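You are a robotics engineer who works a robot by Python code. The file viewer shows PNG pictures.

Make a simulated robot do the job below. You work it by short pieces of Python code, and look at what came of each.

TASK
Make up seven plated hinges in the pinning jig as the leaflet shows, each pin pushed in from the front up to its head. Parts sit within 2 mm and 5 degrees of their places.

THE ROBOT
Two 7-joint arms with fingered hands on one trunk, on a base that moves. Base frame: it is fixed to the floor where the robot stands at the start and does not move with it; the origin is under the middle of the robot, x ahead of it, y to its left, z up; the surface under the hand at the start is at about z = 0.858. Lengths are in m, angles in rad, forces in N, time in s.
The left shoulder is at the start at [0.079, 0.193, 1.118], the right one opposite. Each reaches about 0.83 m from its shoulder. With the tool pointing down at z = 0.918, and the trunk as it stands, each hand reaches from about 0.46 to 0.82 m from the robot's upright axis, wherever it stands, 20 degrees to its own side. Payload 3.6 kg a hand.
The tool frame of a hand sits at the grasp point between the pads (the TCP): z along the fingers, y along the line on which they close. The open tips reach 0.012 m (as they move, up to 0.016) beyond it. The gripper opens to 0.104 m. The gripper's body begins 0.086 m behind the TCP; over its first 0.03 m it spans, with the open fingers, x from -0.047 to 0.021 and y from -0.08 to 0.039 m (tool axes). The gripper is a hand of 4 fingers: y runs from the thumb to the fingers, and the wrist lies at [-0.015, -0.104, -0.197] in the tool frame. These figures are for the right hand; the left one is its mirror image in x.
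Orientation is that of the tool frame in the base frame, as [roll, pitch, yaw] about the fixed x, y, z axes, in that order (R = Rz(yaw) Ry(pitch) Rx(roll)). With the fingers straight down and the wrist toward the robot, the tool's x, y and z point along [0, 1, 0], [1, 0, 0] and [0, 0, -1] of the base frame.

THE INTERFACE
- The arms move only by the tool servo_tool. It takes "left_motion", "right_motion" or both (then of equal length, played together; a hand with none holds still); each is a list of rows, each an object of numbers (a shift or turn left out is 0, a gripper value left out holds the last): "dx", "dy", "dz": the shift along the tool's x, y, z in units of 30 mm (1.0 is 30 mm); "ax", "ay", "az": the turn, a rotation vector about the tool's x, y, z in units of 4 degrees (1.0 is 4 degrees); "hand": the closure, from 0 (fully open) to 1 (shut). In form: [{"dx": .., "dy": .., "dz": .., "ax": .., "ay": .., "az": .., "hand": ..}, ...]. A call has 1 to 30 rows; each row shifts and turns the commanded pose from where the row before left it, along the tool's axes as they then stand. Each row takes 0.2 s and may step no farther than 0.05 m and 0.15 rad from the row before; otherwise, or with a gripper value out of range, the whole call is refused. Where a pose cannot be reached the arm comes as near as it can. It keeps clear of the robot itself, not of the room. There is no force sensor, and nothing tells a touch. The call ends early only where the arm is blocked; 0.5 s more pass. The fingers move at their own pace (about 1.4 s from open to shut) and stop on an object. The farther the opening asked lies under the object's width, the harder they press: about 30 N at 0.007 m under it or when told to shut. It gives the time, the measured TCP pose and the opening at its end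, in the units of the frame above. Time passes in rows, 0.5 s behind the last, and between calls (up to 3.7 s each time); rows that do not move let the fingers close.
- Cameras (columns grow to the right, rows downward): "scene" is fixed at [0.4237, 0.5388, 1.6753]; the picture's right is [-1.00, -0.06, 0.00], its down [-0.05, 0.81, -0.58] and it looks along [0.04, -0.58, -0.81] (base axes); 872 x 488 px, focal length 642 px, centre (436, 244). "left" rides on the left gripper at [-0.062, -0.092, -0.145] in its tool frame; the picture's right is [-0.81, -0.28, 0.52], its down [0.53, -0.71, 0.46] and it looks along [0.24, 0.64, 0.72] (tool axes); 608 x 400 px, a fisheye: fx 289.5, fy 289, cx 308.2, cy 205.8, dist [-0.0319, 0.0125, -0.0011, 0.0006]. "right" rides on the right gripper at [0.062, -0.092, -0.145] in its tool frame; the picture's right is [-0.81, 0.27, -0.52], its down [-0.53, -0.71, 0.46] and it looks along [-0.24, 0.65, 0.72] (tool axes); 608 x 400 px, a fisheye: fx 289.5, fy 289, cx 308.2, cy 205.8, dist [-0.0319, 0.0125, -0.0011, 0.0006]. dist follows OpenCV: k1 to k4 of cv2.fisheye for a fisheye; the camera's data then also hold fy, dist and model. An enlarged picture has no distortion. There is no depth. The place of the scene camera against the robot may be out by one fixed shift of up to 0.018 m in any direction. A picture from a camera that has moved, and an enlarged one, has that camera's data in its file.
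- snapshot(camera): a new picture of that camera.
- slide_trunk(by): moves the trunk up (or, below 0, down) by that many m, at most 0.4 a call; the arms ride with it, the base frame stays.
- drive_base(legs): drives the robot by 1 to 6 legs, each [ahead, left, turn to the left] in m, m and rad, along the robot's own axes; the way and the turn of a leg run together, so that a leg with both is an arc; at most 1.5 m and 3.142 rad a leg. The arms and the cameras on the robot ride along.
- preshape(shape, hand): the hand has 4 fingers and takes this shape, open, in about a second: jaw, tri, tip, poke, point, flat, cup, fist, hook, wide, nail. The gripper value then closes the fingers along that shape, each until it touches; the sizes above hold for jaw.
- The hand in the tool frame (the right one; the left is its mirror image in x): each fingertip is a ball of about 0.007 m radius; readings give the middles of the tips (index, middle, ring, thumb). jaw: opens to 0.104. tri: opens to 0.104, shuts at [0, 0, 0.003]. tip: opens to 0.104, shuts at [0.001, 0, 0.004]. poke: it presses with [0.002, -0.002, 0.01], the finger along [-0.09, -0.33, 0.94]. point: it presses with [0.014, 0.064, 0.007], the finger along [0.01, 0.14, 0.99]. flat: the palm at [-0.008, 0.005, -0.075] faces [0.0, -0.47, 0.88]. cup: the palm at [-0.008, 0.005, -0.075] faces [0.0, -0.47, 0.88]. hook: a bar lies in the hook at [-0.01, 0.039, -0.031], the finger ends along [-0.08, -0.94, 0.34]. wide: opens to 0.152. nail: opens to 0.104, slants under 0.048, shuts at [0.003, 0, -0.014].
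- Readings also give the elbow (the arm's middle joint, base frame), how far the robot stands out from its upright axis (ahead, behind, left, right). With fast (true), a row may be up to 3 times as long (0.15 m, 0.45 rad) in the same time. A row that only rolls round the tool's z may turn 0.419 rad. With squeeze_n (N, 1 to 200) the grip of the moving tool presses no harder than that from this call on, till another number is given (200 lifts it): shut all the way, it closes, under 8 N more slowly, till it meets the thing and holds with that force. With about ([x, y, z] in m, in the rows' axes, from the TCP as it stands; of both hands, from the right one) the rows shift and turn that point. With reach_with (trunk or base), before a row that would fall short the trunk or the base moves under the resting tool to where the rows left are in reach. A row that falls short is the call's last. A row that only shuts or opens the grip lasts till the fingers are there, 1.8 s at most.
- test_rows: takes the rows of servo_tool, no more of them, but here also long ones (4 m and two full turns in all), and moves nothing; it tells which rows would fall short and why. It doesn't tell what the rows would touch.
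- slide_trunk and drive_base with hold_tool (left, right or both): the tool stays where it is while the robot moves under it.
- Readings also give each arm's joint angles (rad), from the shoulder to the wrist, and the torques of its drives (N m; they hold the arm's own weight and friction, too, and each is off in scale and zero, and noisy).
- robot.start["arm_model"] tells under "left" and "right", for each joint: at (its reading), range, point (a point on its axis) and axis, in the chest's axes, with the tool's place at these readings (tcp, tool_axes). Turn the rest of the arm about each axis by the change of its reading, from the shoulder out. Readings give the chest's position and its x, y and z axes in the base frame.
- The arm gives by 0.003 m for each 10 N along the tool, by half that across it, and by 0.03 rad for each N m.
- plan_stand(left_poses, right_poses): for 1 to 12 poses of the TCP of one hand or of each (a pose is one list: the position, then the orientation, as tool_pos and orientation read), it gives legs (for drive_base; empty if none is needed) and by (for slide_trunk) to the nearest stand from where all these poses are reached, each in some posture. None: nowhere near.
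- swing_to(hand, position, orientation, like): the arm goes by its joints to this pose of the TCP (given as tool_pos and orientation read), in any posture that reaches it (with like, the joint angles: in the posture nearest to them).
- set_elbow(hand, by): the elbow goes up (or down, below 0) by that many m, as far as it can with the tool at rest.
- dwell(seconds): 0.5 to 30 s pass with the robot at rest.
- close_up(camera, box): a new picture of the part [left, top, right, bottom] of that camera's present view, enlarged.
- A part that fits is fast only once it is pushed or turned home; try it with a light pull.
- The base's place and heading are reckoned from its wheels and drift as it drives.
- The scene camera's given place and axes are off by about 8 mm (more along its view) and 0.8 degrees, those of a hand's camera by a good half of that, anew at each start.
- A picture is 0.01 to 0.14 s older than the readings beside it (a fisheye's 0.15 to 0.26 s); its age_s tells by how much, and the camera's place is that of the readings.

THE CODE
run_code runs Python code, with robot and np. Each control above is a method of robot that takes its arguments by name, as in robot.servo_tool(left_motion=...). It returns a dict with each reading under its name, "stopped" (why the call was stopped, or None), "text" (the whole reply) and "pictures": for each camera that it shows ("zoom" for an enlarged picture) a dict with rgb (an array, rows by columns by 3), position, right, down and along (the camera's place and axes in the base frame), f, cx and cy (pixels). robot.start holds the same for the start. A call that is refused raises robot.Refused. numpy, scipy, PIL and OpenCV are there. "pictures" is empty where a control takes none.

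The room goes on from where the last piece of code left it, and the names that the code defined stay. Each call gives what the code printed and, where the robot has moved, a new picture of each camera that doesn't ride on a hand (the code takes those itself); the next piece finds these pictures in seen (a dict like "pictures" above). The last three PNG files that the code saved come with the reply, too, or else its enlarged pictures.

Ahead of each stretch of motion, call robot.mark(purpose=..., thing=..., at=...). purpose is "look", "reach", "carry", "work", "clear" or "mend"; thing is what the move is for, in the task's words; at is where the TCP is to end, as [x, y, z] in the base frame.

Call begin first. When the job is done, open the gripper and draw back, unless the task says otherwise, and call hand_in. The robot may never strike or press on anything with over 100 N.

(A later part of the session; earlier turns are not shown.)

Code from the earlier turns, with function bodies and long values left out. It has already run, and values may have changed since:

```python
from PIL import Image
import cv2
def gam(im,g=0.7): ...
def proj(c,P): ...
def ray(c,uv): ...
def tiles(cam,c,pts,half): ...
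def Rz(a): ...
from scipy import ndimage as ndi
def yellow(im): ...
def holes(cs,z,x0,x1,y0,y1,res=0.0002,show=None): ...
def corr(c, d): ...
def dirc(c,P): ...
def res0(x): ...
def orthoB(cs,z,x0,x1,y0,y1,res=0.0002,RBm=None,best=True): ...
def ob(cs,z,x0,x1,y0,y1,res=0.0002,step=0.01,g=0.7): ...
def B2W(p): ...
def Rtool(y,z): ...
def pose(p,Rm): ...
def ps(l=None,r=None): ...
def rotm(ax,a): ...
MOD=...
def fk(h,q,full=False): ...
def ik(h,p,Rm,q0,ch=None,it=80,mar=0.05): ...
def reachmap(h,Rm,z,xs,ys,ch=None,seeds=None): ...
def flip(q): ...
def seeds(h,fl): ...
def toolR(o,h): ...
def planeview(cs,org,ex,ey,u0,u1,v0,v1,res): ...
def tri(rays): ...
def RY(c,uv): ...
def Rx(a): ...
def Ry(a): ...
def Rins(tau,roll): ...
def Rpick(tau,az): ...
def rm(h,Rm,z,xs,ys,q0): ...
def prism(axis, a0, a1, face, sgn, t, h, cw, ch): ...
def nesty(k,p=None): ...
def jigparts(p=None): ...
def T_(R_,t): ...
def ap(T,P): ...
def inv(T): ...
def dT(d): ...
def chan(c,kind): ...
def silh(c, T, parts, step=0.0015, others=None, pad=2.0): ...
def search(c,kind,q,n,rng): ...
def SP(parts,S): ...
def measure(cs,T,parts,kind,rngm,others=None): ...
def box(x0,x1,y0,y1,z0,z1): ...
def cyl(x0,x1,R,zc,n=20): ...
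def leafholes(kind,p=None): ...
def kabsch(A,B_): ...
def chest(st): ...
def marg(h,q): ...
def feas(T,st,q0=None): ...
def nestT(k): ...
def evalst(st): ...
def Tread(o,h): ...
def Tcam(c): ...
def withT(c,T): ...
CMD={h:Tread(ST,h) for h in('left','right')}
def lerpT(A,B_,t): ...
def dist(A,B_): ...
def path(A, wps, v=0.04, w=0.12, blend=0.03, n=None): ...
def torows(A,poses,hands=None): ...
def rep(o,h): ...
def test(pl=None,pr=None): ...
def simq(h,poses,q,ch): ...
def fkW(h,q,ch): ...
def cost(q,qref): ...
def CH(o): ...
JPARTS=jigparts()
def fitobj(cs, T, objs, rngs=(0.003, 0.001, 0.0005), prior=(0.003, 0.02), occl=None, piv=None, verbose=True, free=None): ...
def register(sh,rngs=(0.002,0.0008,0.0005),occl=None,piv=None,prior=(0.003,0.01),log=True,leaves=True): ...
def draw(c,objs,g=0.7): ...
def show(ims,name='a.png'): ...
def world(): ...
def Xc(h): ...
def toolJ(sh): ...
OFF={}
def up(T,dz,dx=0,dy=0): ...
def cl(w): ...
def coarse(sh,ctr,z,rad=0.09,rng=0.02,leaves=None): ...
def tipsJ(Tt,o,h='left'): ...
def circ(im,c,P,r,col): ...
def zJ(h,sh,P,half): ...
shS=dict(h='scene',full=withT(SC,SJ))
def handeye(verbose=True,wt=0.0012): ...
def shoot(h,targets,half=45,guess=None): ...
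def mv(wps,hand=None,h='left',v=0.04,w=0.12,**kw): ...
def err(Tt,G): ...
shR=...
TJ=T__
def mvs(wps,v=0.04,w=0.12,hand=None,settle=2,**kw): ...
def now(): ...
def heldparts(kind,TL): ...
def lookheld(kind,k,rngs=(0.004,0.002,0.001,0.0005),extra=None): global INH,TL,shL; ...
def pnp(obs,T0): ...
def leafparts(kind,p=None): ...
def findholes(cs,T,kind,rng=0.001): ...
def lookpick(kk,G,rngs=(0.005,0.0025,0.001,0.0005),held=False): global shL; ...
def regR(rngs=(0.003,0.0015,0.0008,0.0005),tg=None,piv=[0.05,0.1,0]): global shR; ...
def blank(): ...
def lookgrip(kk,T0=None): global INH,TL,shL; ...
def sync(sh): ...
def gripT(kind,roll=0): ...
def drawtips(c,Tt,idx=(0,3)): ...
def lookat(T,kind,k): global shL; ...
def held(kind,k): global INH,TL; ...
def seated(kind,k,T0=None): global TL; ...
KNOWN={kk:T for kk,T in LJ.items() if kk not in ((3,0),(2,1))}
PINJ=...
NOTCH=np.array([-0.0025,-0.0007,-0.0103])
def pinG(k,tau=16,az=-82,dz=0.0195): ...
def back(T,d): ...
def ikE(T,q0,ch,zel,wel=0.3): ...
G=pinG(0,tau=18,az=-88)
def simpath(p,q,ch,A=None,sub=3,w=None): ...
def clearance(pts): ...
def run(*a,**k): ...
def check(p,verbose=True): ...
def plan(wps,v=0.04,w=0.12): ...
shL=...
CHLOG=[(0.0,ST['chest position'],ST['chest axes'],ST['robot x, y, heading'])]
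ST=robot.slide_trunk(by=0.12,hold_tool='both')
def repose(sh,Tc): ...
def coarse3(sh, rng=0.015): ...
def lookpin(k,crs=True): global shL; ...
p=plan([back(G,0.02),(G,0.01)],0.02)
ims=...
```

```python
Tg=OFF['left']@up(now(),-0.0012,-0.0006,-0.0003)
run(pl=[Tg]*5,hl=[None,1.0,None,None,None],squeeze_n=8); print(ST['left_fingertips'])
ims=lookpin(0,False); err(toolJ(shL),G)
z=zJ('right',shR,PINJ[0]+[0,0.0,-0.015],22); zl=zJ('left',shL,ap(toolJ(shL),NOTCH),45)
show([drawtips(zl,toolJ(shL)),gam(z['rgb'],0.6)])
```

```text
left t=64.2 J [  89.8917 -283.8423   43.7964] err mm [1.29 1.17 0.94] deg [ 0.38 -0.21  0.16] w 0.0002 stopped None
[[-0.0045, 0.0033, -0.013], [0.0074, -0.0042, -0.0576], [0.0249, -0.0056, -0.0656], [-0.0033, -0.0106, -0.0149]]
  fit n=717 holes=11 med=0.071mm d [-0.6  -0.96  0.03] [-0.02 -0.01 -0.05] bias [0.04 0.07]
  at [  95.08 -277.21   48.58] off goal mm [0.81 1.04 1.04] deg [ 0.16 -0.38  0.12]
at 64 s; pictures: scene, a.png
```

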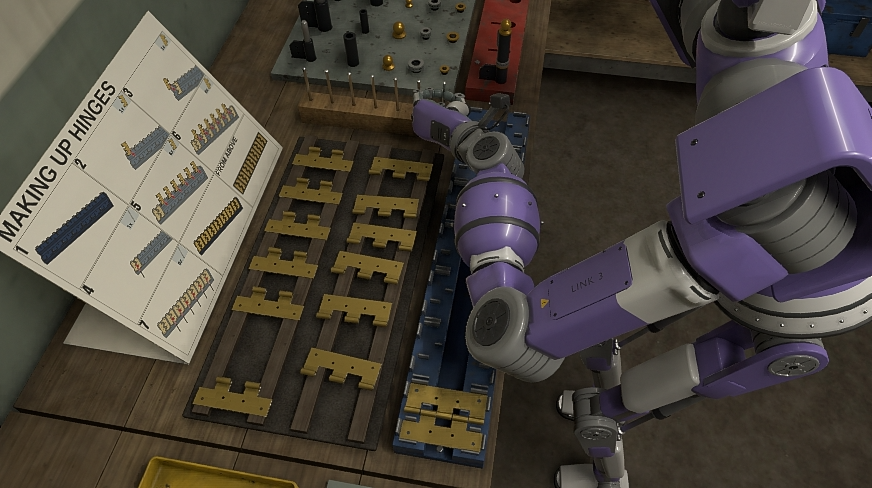

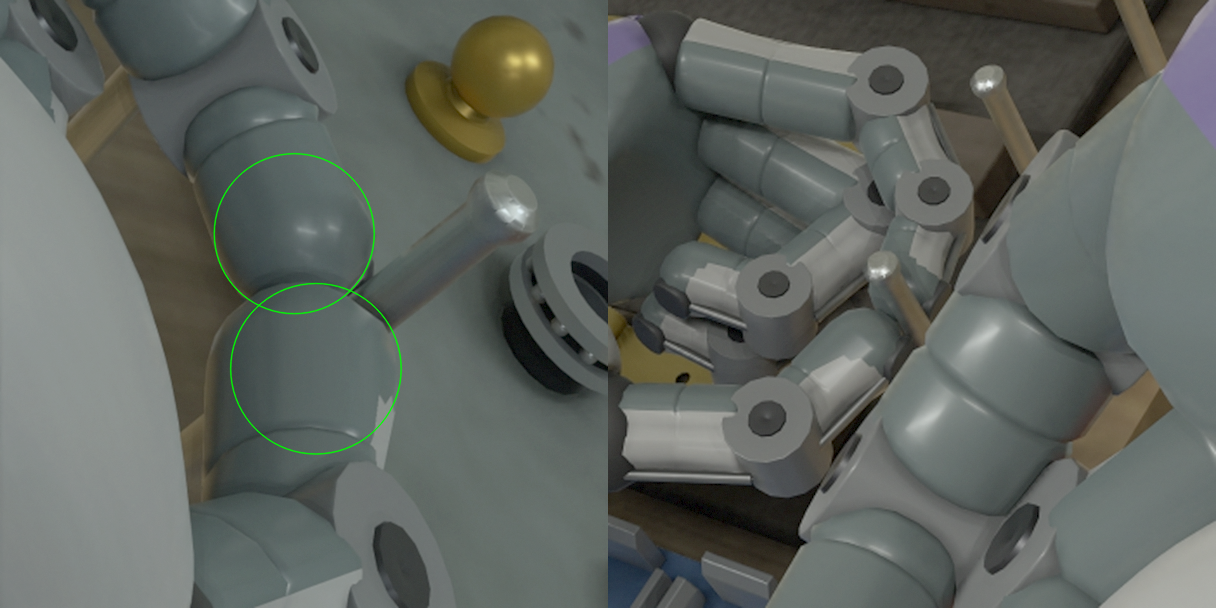

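```python
Tt=toolJ(shL)
regR(tg=[[0.0,-0.16,0],[0.0,-0.24,0],[0.13,-0.1,-0.014],[0.27,-0.1,-0.014],[0.27,0.1,-0.014]]); z=withT(z,shR['Tc'])
hd,e=tri([RY(zl,(505,206)),RY(z,(273,267))]); print(hd*1000,e,PINJ[0]*1000)
hole=PINJ[0]*[1,1,0]+[0,0,-0.005]; d=(hd-hole)/np.linalg.norm(hd-hole)
a=ap(inv(Tt),hd); b=inv(Tt)[:3,:3]@d; print('axis at tips x',(a+b*(-0.004-a[0])/b[0])*1000)
zz=zJ('right',shR,PINJ[0]+[0,0.0,-0.017],12); zsn=zJ('scene',shS,PINJ[0]+[0,0.0,-0.017],41)
show([gam(zz['rgb'][150:450,150:450],0.6).repeat(2,0).repeat(2,1),gam(zsn['rgb'][100:400,286:586],0.6).repeat(2,0).repeat(2,1)])
```

```text
fit n=1948 holes=28 med=0.039mm d [-0.19 -0.25 -0.22] [-0.    0.01  0.01] bias [0.02 0.04]
[  89.9663 -272.7242   74.1868] [np.float64(0.00016052738185843204), np.float64(0.00016052738185847227)] [  93.257  -269.2562   72.5996]
axis at tips x [-4.     -4.0582 -7.1021]
at 64 s; pictures: a.png
```

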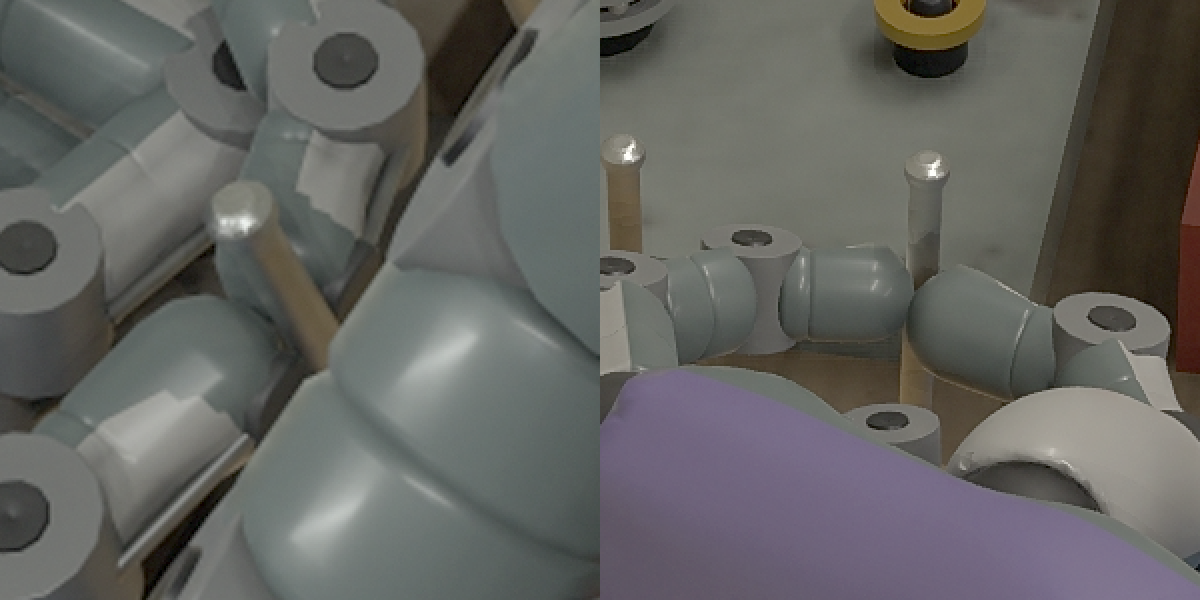

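```python
robot.mark(purpose='carry',thing='pin',at=list(map(float,ap(TJ,[-0.13,nesty(0),0.0]))))
mvs([up(now(),0.010)],v=0.008); print(ST['left_fingertips'])
zl2=zJ('left',shL,ap(toolJ(shL),NOTCH),45)
zz=zJ('right',shR,PINJ[0]+[0,0.0,-0.017],12); zsn=zJ('scene',shS,PINJ[0]+[0,0.0,-0.017],41)
show([gam(zl2['rgb'],0.6),gam(zsn['rgb'][100:400,286:586],0.6).repeat(2,0).repeat(2,1)])
```

```text
left t=65.5 J [  88.3225 -284.0524   54.6988] err mm [-0.41  1.11  1.84] deg [ 0.27 -0.2   0.04] w 0.0002 stopped None
[[-0.0041, 0.0037, -0.0132], [0.0082, -0.0029, -0.0575], [0.0252, -0.005, -0.064], [-0.0009, -0.0093, -0.0152]]
at 66 s; pictures: scene, a.png
```

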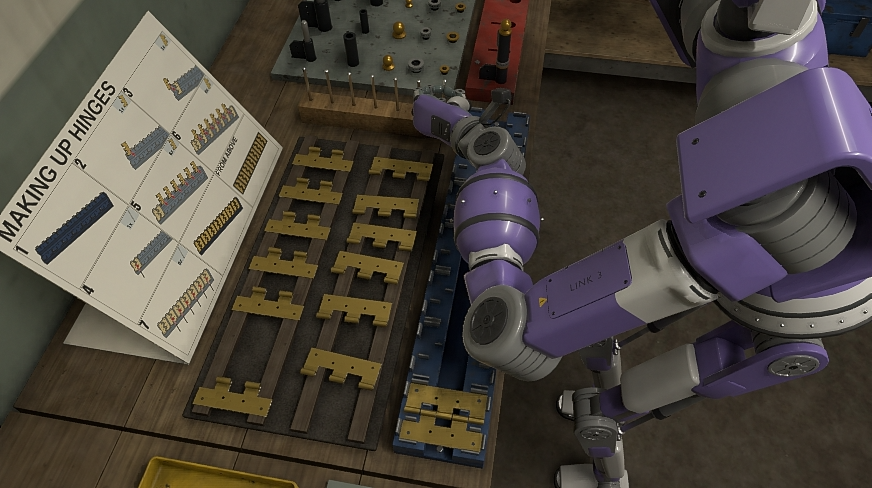

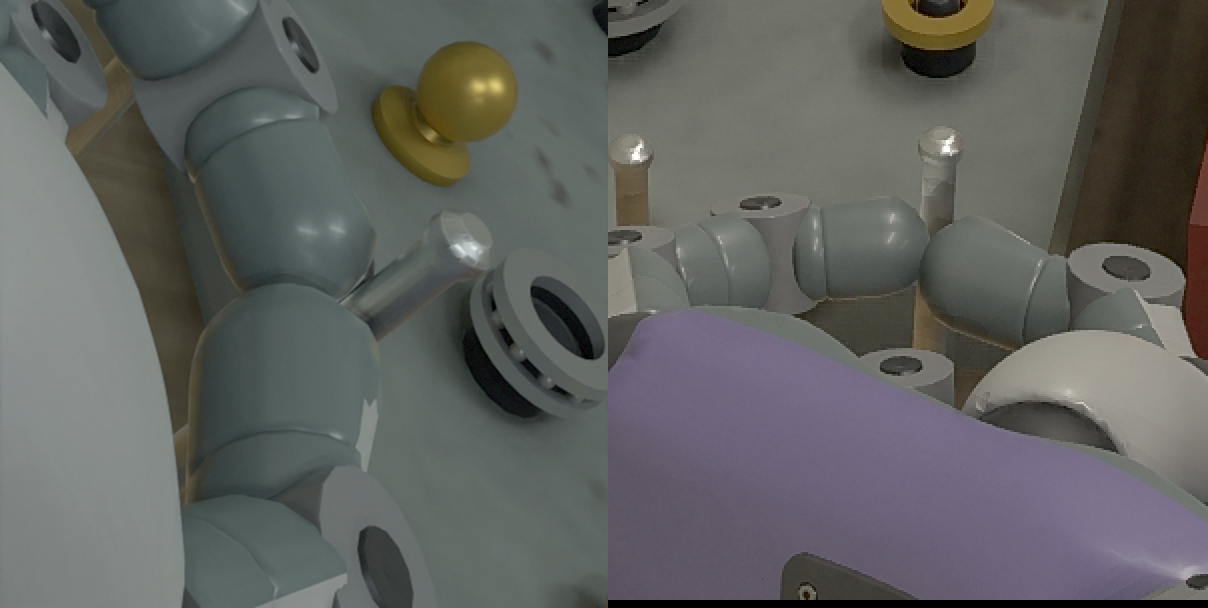

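```python
robot.mark(purpose='look',thing='pin',at=list(map(float,CMD['right'][:3,3])))
ST=robot.preshape(shape='fist',hand='right'); print(ST['right_fingertips'],ST['left_fingertips'])
ims=lookpin(0,False); Tt=toolJ(shL)
regR(tg=[[0.0,-0.16,0],[0.0,-0.24,0],[0.13,-0.1,-0.014],[0.27,-0.1,-0.014],[0.27,0.1,-0.014]])
zz=zJ('right',shR,ap(Tt,NOTCH)-[0,0,0.012],25); zl=zJ('left',shL,ap(Tt,NOTCH),45)
show([gam(zz['rgb'],0.6),gam(shR['full']['rgb'])])
```

```text
[[0.0064, -0.0065, -0.0561], [-0.0105, -0.0083, -0.0549], [-0.0248, -0.0101, -0.0589], [0.0211, 0.0197, -0.0191]] [[-0.0041, 0.0037, -0.0132], [0.0082, -0.0029, -0.0575], [0.0252, -0.005, -0.064], [-0.0022, -0.0103, -0.0143]]
  fit n=730 holes=11 med=0.087mm d [0.91 0.5  0.31] [0.09 0.03 0.05] bias [0.04 0.05]
  fit n=1754 holes=27 med=0.040mm d [ 0.28 -0.02  0.12] [ 0.03 -0.   -0.02] bias [0.02 0.03]
at 67 s; pictures: scene, a.png
```

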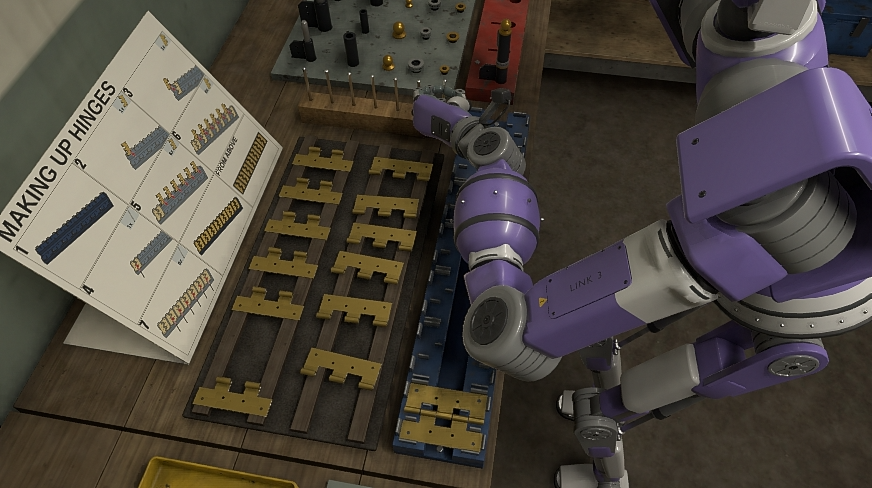

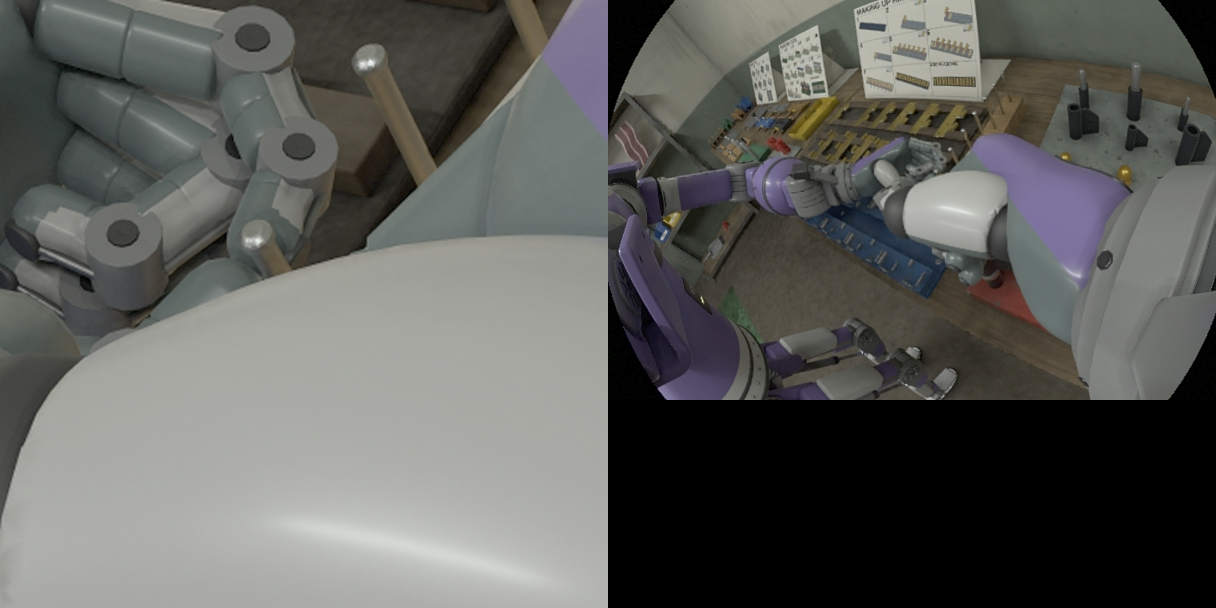

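```python
hd,e=tri([RY(zl,(459,244)),RY(zz,(256,237))]); print(hd*1000,e)
off=(hd-PINJ[0])[:2]*0.78; print(off)
mvs([up(now(),0.002,-off[0],-off[1]),up(now(),0.012,-off[0],-off[1])],v=0.007); print(ST['left_fingertips'])
ims=lookpin(0,False); Tt=toolJ(shL)
zz=zJ('right',shR,ap(Tt,NOTCH),20); zl=zJ('left',shL,ap(Tt,NOTCH),45); zsn=zJ('scene',shS,PINJ[0]+[0,0.0,-0.005],41)
show([gam(zl['rgb'],0.6),gam(zz['rgb'],0.6),gam(zsn['rgb'][100:400,336:536],0.6).repeat(2,0).repeat(2,1)])
```

```text
[  89.3506 -273.4894   77.8769] [np.float64(3.1360005712368476e-05), np.float64(3.1360005712340456e-05)]
[-0.003  -0.0033]
left t=68.5 J [  91.2277 -282.1132   64.2973] err mm [-0.87 -0.25 -0.51] deg [ 0.38 -0.21  0.04] w 0.0002 stopped None
[[-0.004, 0.0015, -0.0143], [0.0082, -0.0029, -0.0575], [0.0252, -0.005, -0.064], [-0.0018, -0.0083, -0.0145]]
  fit n=719 holes=11 med=0.104mm d [2.06 1.51 1.44] [-0.07 -0.02  0.  ] bias [0.03 0.04]
at 69 s; pictures: scene, a.png
```

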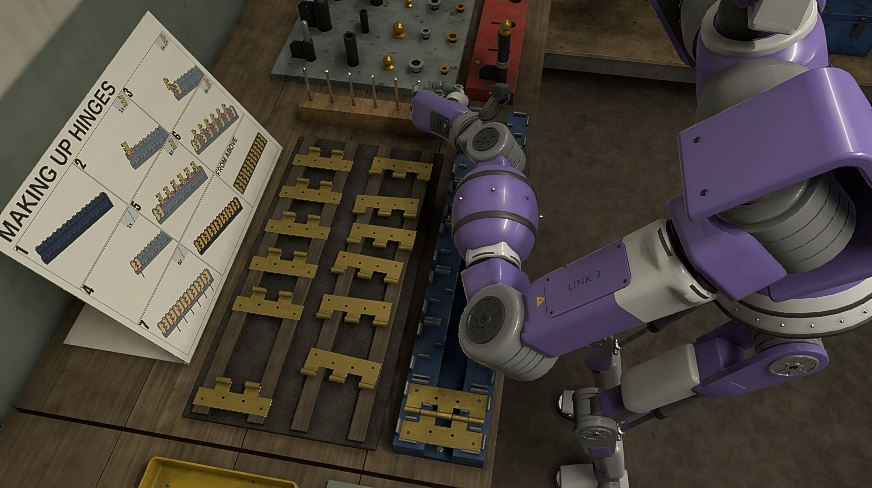

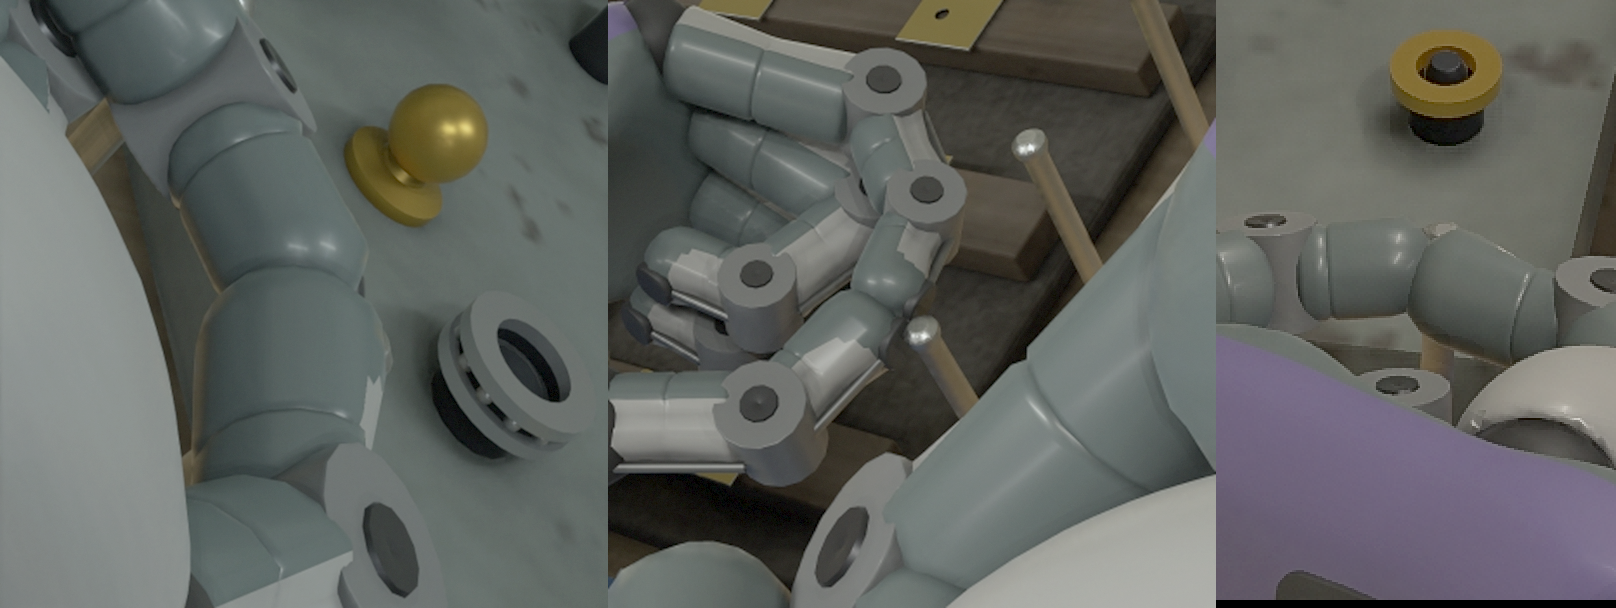

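```python
def jointsJ(Tt,q):
    p,Rm,pts,axs=fk('left',q,True); M=Tt@inv(T_(Rm,p)); return ap(M,pts),axs@M[:3,:3].T
pts,axs=jointsJ(Tt,np.array(ST['left_joint angles'])); print(pts[5],axs[5],pts[3],axs[3])
def ring(im,c,p,a,r,col):
    u=np.cross(a,[1,0.1,0]); u/=np.linalg.norm(u); v=np.cross(a,u); t=np.linspace(0,2*np.pi,40)
    uv=proj(c,p+r*(np.cos(t)[:,None]*u+np.sin(t)[:,None]*v)); cv2.polylines(im,[uv.astype(np.int32)],False,col,1,cv2.LINE_AA)
zw=zJ('right',shR,pts[5],50); zs2=zJ('scene',shS,pts[5],60); ims=[]
for c in (zw,zs2):
    im=gam(c['rgb'],0.6).copy()
    for d_ in (-0.035,0.035): ring(im,c,pts[5]+axs[5]*d_,axs[5],0.04,(0,255,0))
    ims.append(im)
show(ims)
hd,e=tri([RY(zz,(313,332)),RY(zsn,(336+(1437-1216)/2,100+245/2))]); print(hd*1000,e)
```

```text
[-0.0165 -0.0877  0.1152] [-0.4576 -0.0985 -0.8837] [-0.067   0.1973  0.1189] [-0.686  -0.1127 -0.7188]
[  90.4667 -271.5402   73.5194] [np.float64(0.00020387002709564199), np.float64(0.0002038700270956292)]
at 69 s; pictures: a.png
```

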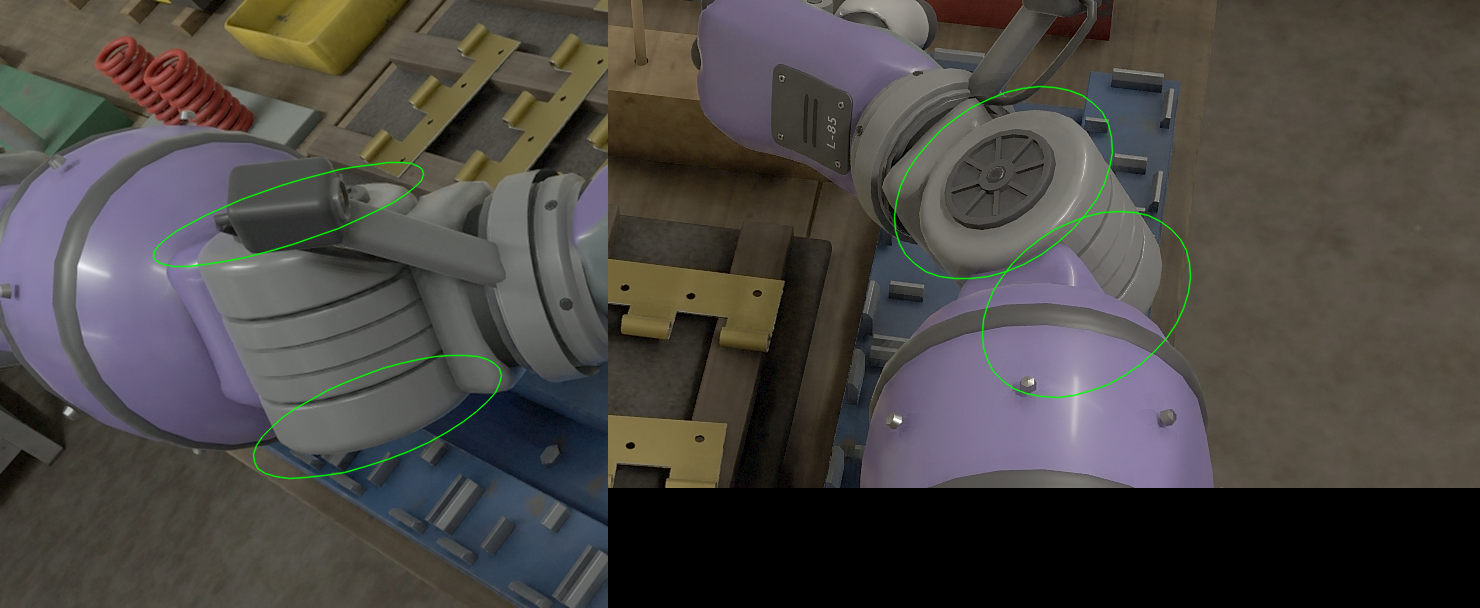

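```python
print(ST['left_joint angles'])
def clearance(pts):
    out=[]
    for t,r in ((0,0.043),(0.2,0.055),(0.35,0.064),(0.5,0.06),(0.7,0.048),(1,0.066)):
        p=pts[5]*(1-t)+pts[3]*t
        d1=np.linalg.norm([max(-0.06-p[0],0),max(p[2]-0.008,0)]); d2=np.linalg.norm([p[0]-0.052,max(p[2]-0.013,0)]); out.append(min(d1,d2)-r)
    return min(out)
def simpath(p,q,ch,A=None,sub=3,M=None):
    out=[]; A=A if A is not None else p[0]; M=inv(OFF['left']) if M is None else M; m=MOD['left']; rng0=m['rng'].copy()
    for T in p:
        for s_ in range(1,sub+1):
            Ti=lerpT(A,T,s_/sub); q1,e=ik('left',Ti[:3,3],Ti[:3,:3],q,ch,mar=0.02)
            if abs(q1[6])>2.55:
                m['rng'][6]=[-2.57,2.57]; q2=q1.copy(); q2[6]=np.clip(q2[6],-2.55,2.55); q2,e2=ik('left',Ti[:3,3],Ti[:3,:3],q2,ch,mar=0.02); m['rng'][:]=rng0
                if e2<1e-3: q1,e=q2,e2
            q=q1
        A=T; Tw,pts=fkW('left',q,ch); out.append((q.copy(),e,ap(M,pts),ap(M,Tw[:3,3])))
    return out
TRI=np.array([0,-0.0008,0.0038])
def pinG(k,tau=6,az=-90,rho=3,zg=0.0555,p=None):
    R_=Ry(np.radians(rho))@Rpick(tau,az); p=PINJ[k] if p is None else p; return T_(R_,np.array([p[0],p[1],zg])-R_@TRI)
def chestAt(dz):
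    # from two samples: dz=0 -> pitch 31.6, dz=0.1 -> pitch 23.2, back 0.024
    c,Rc=CH(ST); d=dz-(c[2]-1.128); hd=np.arctan2(Rc[1,0],Rc[0,0])
    return c+Rz(hd)@[-0.24*d,0,d],Rc@Ry(-np.radians(84*d))
for dz in (0.1,0.18):
  for tau,az in ((6,-90),(6,-105),(6,-120),(9,-105)):
    S=simpath(plan([pinG(0,tau,az)],0.02,0.05),np.array(ST['left_joint angles']),chestAt(dz),CMD['left']); s=S[-1]
    print(dz,tau,az,np.round(s[0],2),'err %.4f'%s[1],'elbow',np.round(s[2][3],3),'wrist',np.round(s[2][5],3),'clear %.3f'%clearance(s[2]))
```

```text
[1.176, 0.223, -1.48, 1.787, -0.283, -0.672, 2.517]
0.1 6 -90 [ 0.92  0.23 -1.25  1.7  -0.42 -0.34  2.55] err 0.0000 elbow [-0.126  0.197  0.071] wrist [-0.01  -0.068  0.067] clear -0.004
0.1 6 -105 [ 1.14  0.27 -1.39  1.54 -0.2  -0.01  2.55] err 0.0002 elbow [-0.077  0.21   0.112] wrist [ 0.046 -0.048  0.064] clear 0.008
0.1 6 -120 [ 1.36  0.21 -1.58  1.29 -0.02  0.37  2.55] err 0.0000 elbow [-0.034  0.192  0.157] wrist [ 0.105 -0.043  0.061] clear 0.010
0.1 9 -105 [ 1.21  0.28 -1.45  1.57 -0.17 -0.07  2.55] err 0.0000 elbow [-0.065  0.214  0.125] wrist [ 0.046 -0.048  0.075] clear 0.019
0.18 6 -90 [ 0.63  0.09 -1.04  1.35 -0.64 -0.    2.54] err 0.0000 elbow [-0.187  0.153  0.127] wrist [-0.01  -0.068  0.067] clear 0.016
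0.18 6 -105 [ 0.86  0.12 -1.22  1.16 -0.43  0.29  2.55] err 0.0000 elbow [-0.128  0.163  0.16 ] wrist [ 0.046 -0.048  0.064] clear 0.008
0.18 6 -120 [ 1.06  0.01 -1.39  0.8  -0.28  0.69  2.55] err 0.0000 elbow [-0.083  0.13   0.198] wrist [ 0.105 -0.043  0.061] clear 0.010
0.18 9 -105 [ 0.91  0.15 -1.3   1.2  -0.39  0.21  2.55] err 0.0002 elbow [-0.117  0.171  0.169] wrist [ 0.046 -0.048  0.075] clear 0.019
at 69 s; pictures: none, as the robot has not moved
```

```python
for k in (0,1,2,3,4,6):
  for tau,az,rho in ((7,-95,4),(7,-85,4)):
    S=simpath(plan([pinG(k,tau,az,rho)],0.02,0.05),np.array(ST['left_joint angles']),CH(ST),CMD['left']); s=S[-1]
    print(k,tau,az,np.round(s[0],2),'err %.4f'%s[1],'elbow',np.round(s[2][3],3),'wrist',np.round(s[2][5],3),'clear %.3f'%clearance(s[2]))
for tau,az,rho in ((8,-98,5),(9,-98,4),(8,-100,6)):
    S=simpath(plan([pinG(0,tau,az,rho)],0.02,0.05),np.array(ST['left_joint angles']),CH(ST),CMD['left']); s=S[-1]
    print(0,tau,az,rho,np.round(s[0],2),'err %.4f'%s[1],'elbow',np.round(s[2][3],3),'wrist',np.round(s[2][5],3),'clear %.3f'%clearance(s[2]))
```

```text
0 7 -95 [ 1.01  0.26 -1.32  1.65 -0.31 -0.26  2.55] err 0.0000 elbow [-0.105  0.206  0.092] wrist [ 0.008 -0.06   0.071] clear 0.006
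0 7 -85 [ 0.87  0.2  -1.24  1.73 -0.46 -0.46  2.55] err 0.0000 elbow [-0.137  0.19   0.067] wrist [-0.027 -0.078  0.073] clear -0.001
1 7 -95 [ 1.09  0.22 -1.31  1.51 -0.25 -0.17  2.55] err 0.0000 elbow [-0.086  0.195  0.105] wrist [ 0.048 -0.06   0.071] clear 0.011
1 7 -85 [ 0.95  0.17 -1.22  1.6  -0.4  -0.38  2.55] err 0.0000 elbow [-0.117  0.181  0.078] wrist [ 0.013 -0.078  0.073] clear 0.003
2 7 -95 [ 1.16  0.17 -1.31  1.35 -0.2  -0.07  2.55] err 0.0000 elbow [-0.067  0.181  0.119] wrist [ 0.087 -0.06   0.071] clear 0.013
2 7 -85 [ 1.02  0.14 -1.2   1.46 -0.35 -0.3   2.55] err 0.0000 elbow [-0.097  0.17   0.091] wrist [ 0.052 -0.078  0.073] clear 0.008
3 7 -95 [ 1.24  0.11 -1.32  1.15 -0.14  0.05  2.55] err 0.0000 elbow [-0.05   0.161  0.136] wrist [ 0.126 -0.06   0.071] clear 0.018
3 7 -85 [ 1.1   0.09 -1.19  1.29 -0.3  -0.2   2.55] err 0.0000 elbow [-0.078  0.155  0.107] wrist [ 0.091 -0.078  0.073] clear 0.011
4 7 -95 [ 1.32  0.01 -1.34  0.9  -0.09  0.19  2.55] err 0.0000 elbow [-0.035  0.132  0.156] wrist [ 0.165 -0.06   0.071] clear 0.020
4 7 -85 [ 1.17  0.02 -1.17  1.09 -0.27 -0.08  2.55] err 0.0001 elbow [-0.06   0.135  0.124] wrist [ 0.13  -0.078  0.074] clear 0.015
6 7 -95 [ 1.31 -0.37 -0.18  0.35 -1.52  0.62  2.88] err 0.0268 elbow [-0.039  0.039  0.184] wrist [ 0.213 -0.064  0.084] clear 0.033
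6 7 -85 [ 1.39 -0.32 -0.96  0.25 -0.34  0.37  2.5 ] err 0.0036 elbow [-0.033  0.036  0.195] wrist [ 0.205 -0.077  0.075] clear 0.024
0 8 -98 5 [ 1.09  0.27 -1.37  1.64 -0.23 -0.22  2.55] err 0.0000 elbow [-0.089  0.211  0.106] wrist [ 0.02  -0.056  0.075] clear 0.014
0 9 -98 4 [ 1.1   0.27 -1.39  1.64 -0.24 -0.23  2.55] err 0.0000 elbow [-0.086  0.212  0.109] wrist [ 0.02  -0.056  0.077] clear 0.016
0 8 -100 6 [ 1.13  0.28 -1.4   1.62 -0.18 -0.17  2.55] err 0.0000 elbow [-0.081  0.212  0.113] wrist [ 0.028 -0.053  0.076] clear 0.017
at 69 s; pictures: none, as the robot has not moved
```

```python
pl0=np.array([0.0912,-0.2709,0.0726])
G=pinG(0,8,-98,5,p=pl0); Hv=up(back(G,0.042),0.008)
p=plan([back(now(),0.02),Hv],0.02,0.08)
if check(p):
    robot.mark(purpose='mend',thing='pin',at=list(map(float,(OFF['left']@G)[:3,3])))
    run(pl=p); ST=robot.preshape(shape='tri',hand='left')
    run(pl=[CMD['left']]*2,hl=[cl(0.014),None]); print(ST['left_fingertips'],ST['left_joint angles'],ap(inv(TJ),ST['left_elbow']))
    ims=lookpin(0,False); Tt=toolJ(shL); err(Tt,G)
    regR(tg=[[0.0,-0.16,0],[0.0,-0.24,0],[0.13,-0.1,-0.014],[0.27,-0.1,-0.014],[0.27,0.1,-0.014]])
    ctr=ap(Tt,[0,0,0.012])
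    zs=[zJ('left',shL,ctr,55),zJ('right',shR,ctr,28),zJ('scene',shS,ctr,41)]
    ims=[drawtips(c,Tt,(0,1,3)) for c in zs]; show(ims[:2]); show(ims[2:],'b.png')
    for c in zs: print(proj(c,tipsJ(Tt,ST)[[0,1,3]]).round().tolist())
```

```text
sim: rows 6 err 0.0000 clear 0.027 margin 0.45 q [ 1.12  0.4  -1.38  1.74 -0.17 -0.2   2.55] elbow [-0.089  0.249  0.12 ]
left t=70.2 J [  95.8057 -231.1111   65.4828] err mm [0.   0.83 0.58] deg [0.22 0.12 0.03] w 0.0002 stopped None
left t=73.5 J [  95.6426 -231.4326   65.3825] err mm [-0.2   0.53  0.48] deg [0.3  0.09 0.14] w 0.0128 stopped None
[[-0.0079, 0.0136, 0.0036], [0.0096, 0.0135, 0.0045], [0.0254, -0.0071, -0.0556], [0.0001, -0.0148, 0.0032]] [1.138, 0.403, -1.391, 1.747, -0.209, -0.211, 2.601] [-0.0882  0.2448  0.1215]
  fit n=650 holes=11 med=0.077mm d [-0.75 -0.94 -1.13] [ 0.22 -0.18 -0.08] bias [0.04 0.07]
  at [  99.51 -225.16   70.17] off goal mm [ 6.95 42.12 14.26] deg [-0.22  0.18  0.08]
  fit n=1739 holes=26 med=0.045mm d [-0.17  0.22 -0.31] [-0.04 -0.02  0.01] bias [0.03 0.03]
[[283.0, 138.0], [173.0, 211.0], [299.0, 373.0]]
[[307.0, 213.0], [335.0, 280.0], [216.0, 345.0]]
[[377.0, 229.0], [382.0, 282.0], [478.0, 270.0]]
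at 74 s; pictures: scene, a.png, b.png
```

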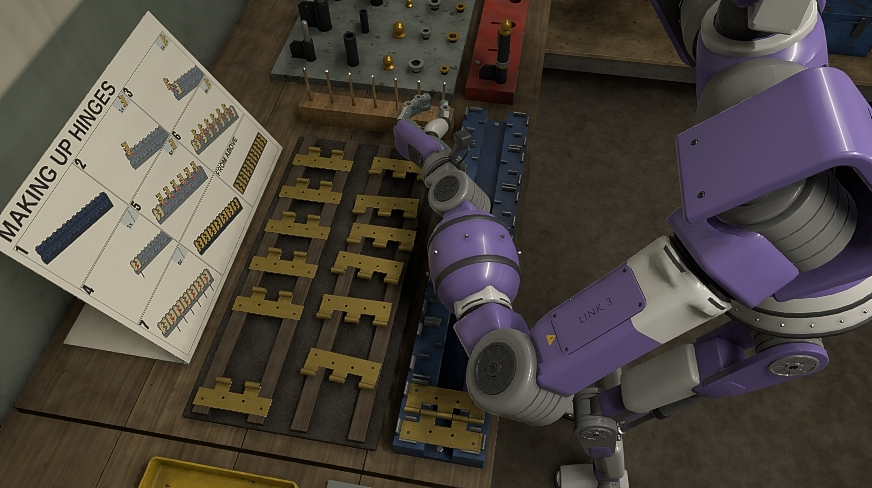

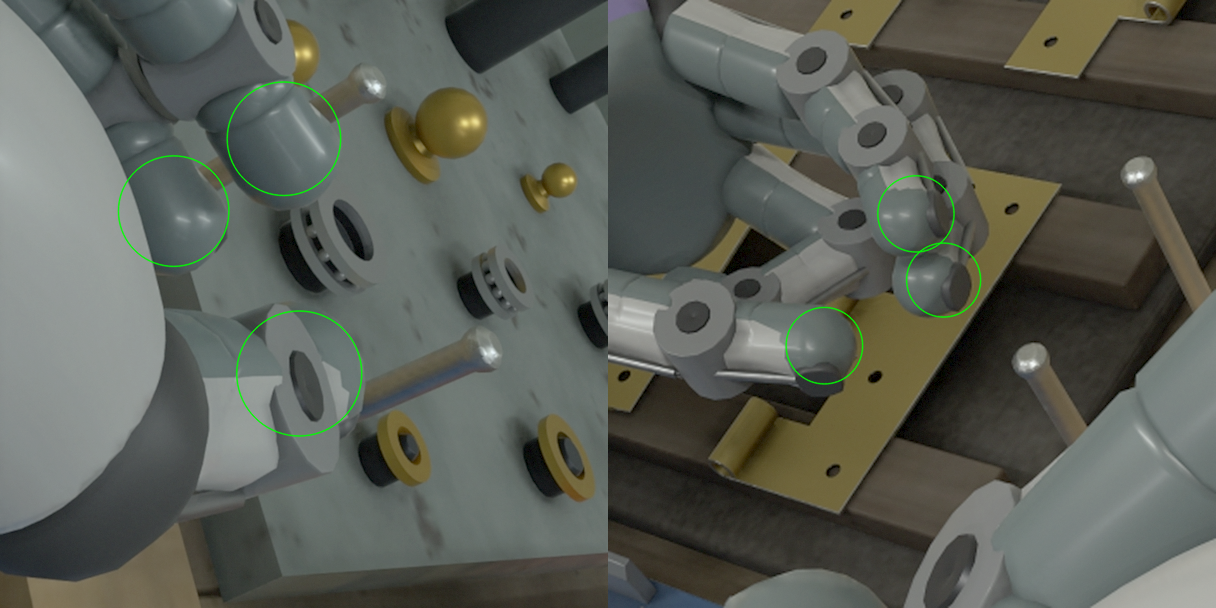

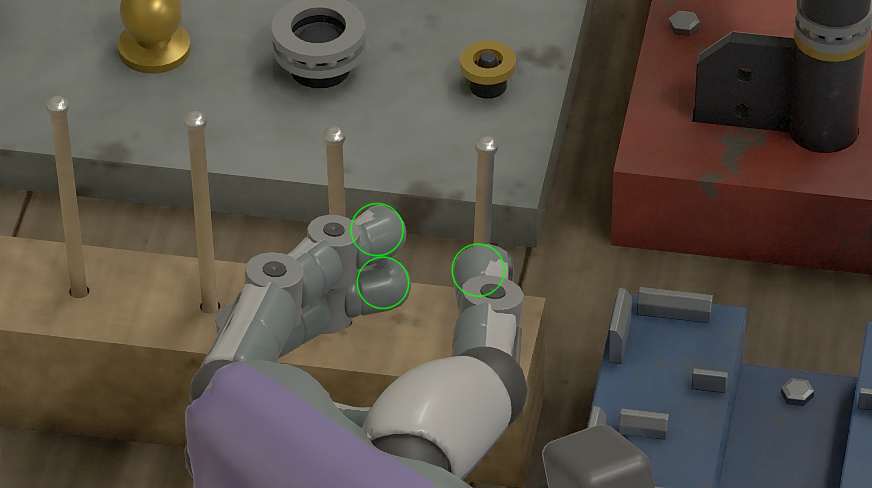

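```python
for nm,a,b,c_ in (('index',(279,152),(300,217),(381,229)),('middle',(175,221),(324,283),(386,280)),('thumb',(302,374),(216,346),(484,271)),('head',(482,350),(423,362),(486,146))):
    p,e=tri([RY(zs[0],a),RY(zs[1],b),RY(zs[2],c_)]); print(nm,np.round(p*1000,1),'tool',np.round(ap(inv(Tt),p)*1000,1),np.round(np.array(e)*1000,2))
    if nm=='head': pl0=p
ims=[planeview(c,ap(Tt,[x_,0,0]),Tt[:3,1],Tt[:3,2],-0.035,0.035,-0.025,0.02,0.0001) for c,x_ in ((zs[1],-0.008),(zs[1],0.0),(zs[2],-0.008),(zs[2],0.0))]
Image.fromarray(np.vstack([np.hstack(ims[:2]),np.hstack(ims[2:])])).save('a.png')
print(Tt[:3,:3].T@ray(zs[1],(300,280)),Tt[:3,:3].T@ray(zs[2],(420,260)))
```

```text
index [ 111.5 -231.    76.3] tool [-7.7 12.1  3.2] [0.84 0.35 0.64]
middle [ 109.9 -229.3   59.9] tool [ 8.9 11.7  3.8] [0.58 0.31 0.8 ]
thumb [  83.7 -226.4   71.1] tool [  0.1 -15.5   3.5] [0.54 0.51 1.03]
head [  90.  -272.5   73.7] tool [-9.2 -3.2 47.5] [0.08 0.06 0.13]
[ 0.6973  0.3722 -0.6125] [0.5541 0.3006 0.7763]
at 74 s; pictures: a.png
```

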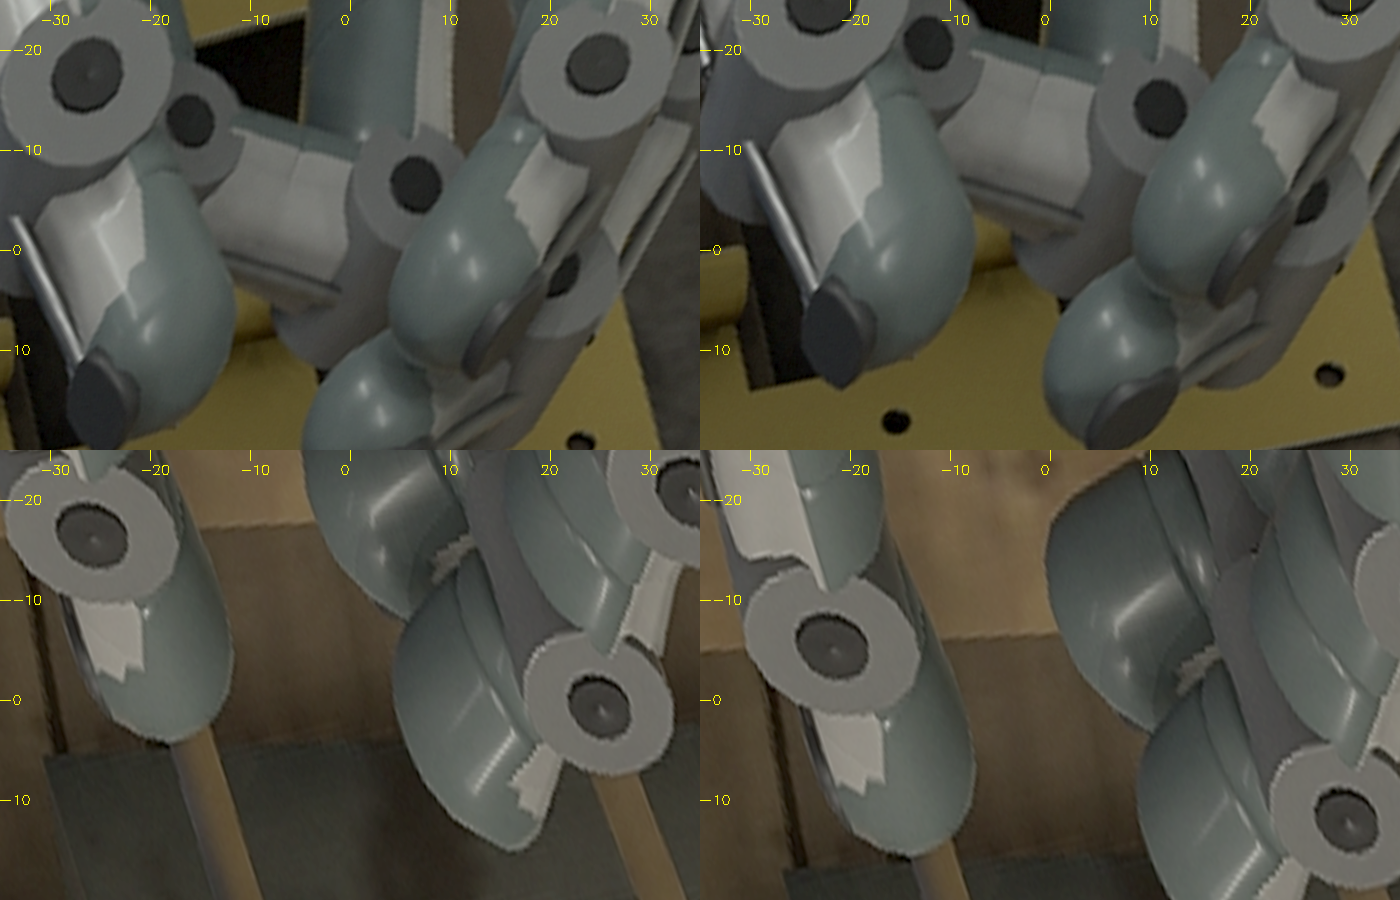

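```python
TRI=np.array([0.0005,-0.0018,0.0030])
pa=PINJ[0]+(pl0-PINJ[0])*0.83
G=pinG(0,8,-98,5,p=pa)
p=plan([back(G,0.015),(G,0.008)],0.015)
if check(p) or True:
    run(pl=p+[p[-1]]*2); print(ST['left_joint angles'],ap(inv(TJ),ST['left_elbow']))
    ims=lookpin(0,False); Tt=toolJ(shL); err(Tt,G); print('pin in tool',ap(inv(Tt),[pa[0],pa[1],0.0555])*1000)
    ctr=ap(Tt,[0,0,0.004])
    zs=[zJ('left',shL,ctr,55),zJ('right',shR,ctr,25),zJ('scene',shS,ctr,41)]
    ims=[drawtips(c,Tt,(0,1,3)) for c in zs]
    for im,c in zip(ims,zs): circ(im,c,pl0,0.003,(255,0,0))
    show(ims[:2]+[ims[2][:,286:586]])
```

```text
sim: rows 6 err 0.0000 clear 0.013 margin 0.45 q [ 1.08  0.26 -1.37  1.63 -0.22 -0.22  2.53] elbow [-0.089  0.208  0.104]
left t=75.2 J [  89.0564 -275.9029   52.4125] err mm [0.24 0.16 1.34] deg [-0.07 -0.2   0.14] w 0.0128 stopped None
[1.086, 0.264, -1.377, 1.641, -0.243, -0.23, 2.55] [-0.0917  0.2032  0.1018]
  fit n=517 holes=8 med=0.046mm d [ 0.44 -0.42 -1.24] [ 0.19  0.29 -0.01] bias [ 0.06 -0.01]
  at [  92.41 -268.96   57.45] off goal mm [-0.37  0.37  1.23] deg [-0.19 -0.29  0.01]
pin in tool [ 1.6442 -1.2918  3.463 ]
at 75 s; pictures: scene, a.png
```

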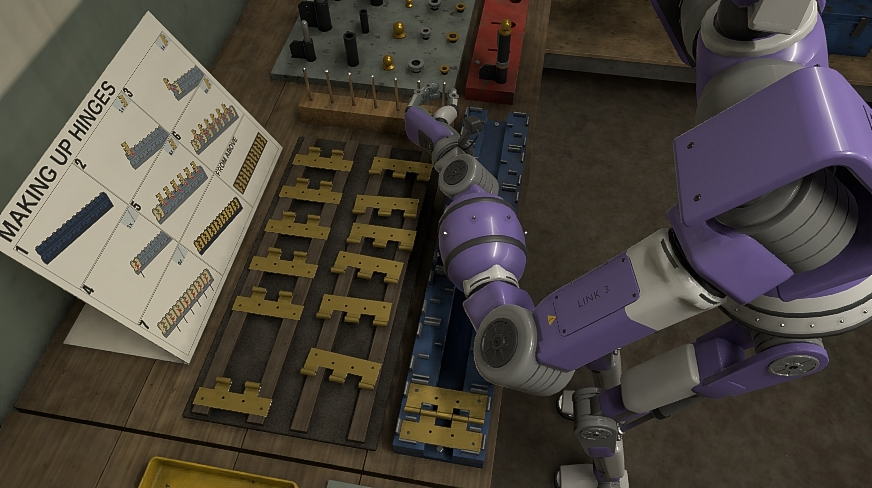

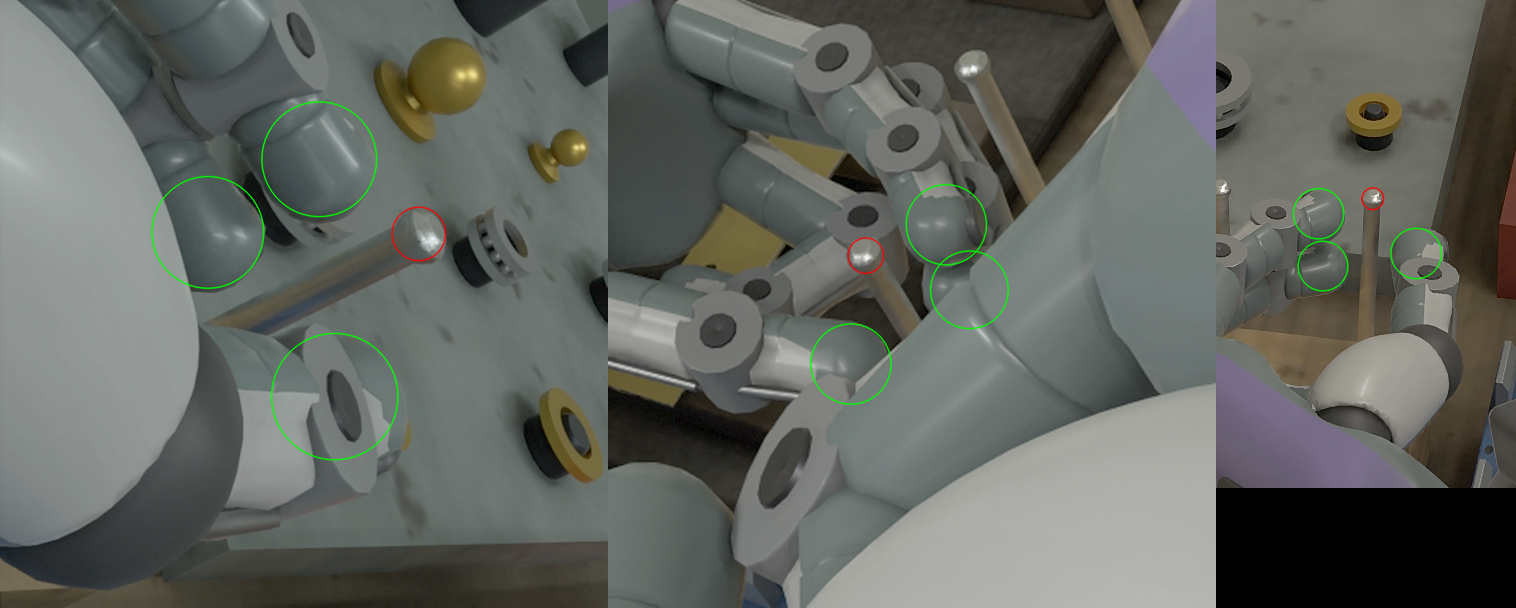

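```python
Tg=OFF['left']@up(now(),-0.001,0.0002,-0.0004)
run(pl=[Tg]*5,hl=[None,1.0,None,None,None],squeeze_n=10); print(ST['left_fingertips'])
def pinlook(k,P=None):
    global zs,Tt
    lookpin(k,False); Tt=toolJ(shL); ctr=ap(Tt,[0,0,0.004])
    zs=[zJ('left',shL,ctr,55),zJ('right',shR,ctr,25),zJ('scene',shS,ctr,41)]
    ims=[drawtips(c,Tt,()) for c in zs]
    show(ims[:2]+[ims[2][:,286:586]])
pinlook(0)
```

```text
left t=77.0 J [  88.8717 -275.2173   51.1141] err mm [-0.    1.28  1.04] deg [-0.09 -0.3   0.19] w 0.0001 stopped None
[[-0.0086, 0.0068, 0.0042], [0.0098, 0.0076, 0.0049], [0.0254, -0.0061, -0.0607], [-0.0002, -0.0068, 0.0031]]
  fit n=539 holes=8 med=0.045mm d [-0.26  0.43  0.31] [-0.03  0.06 -0.03] bias [0.06 0.  ]
at 77 s; pictures: scene, a.png
```

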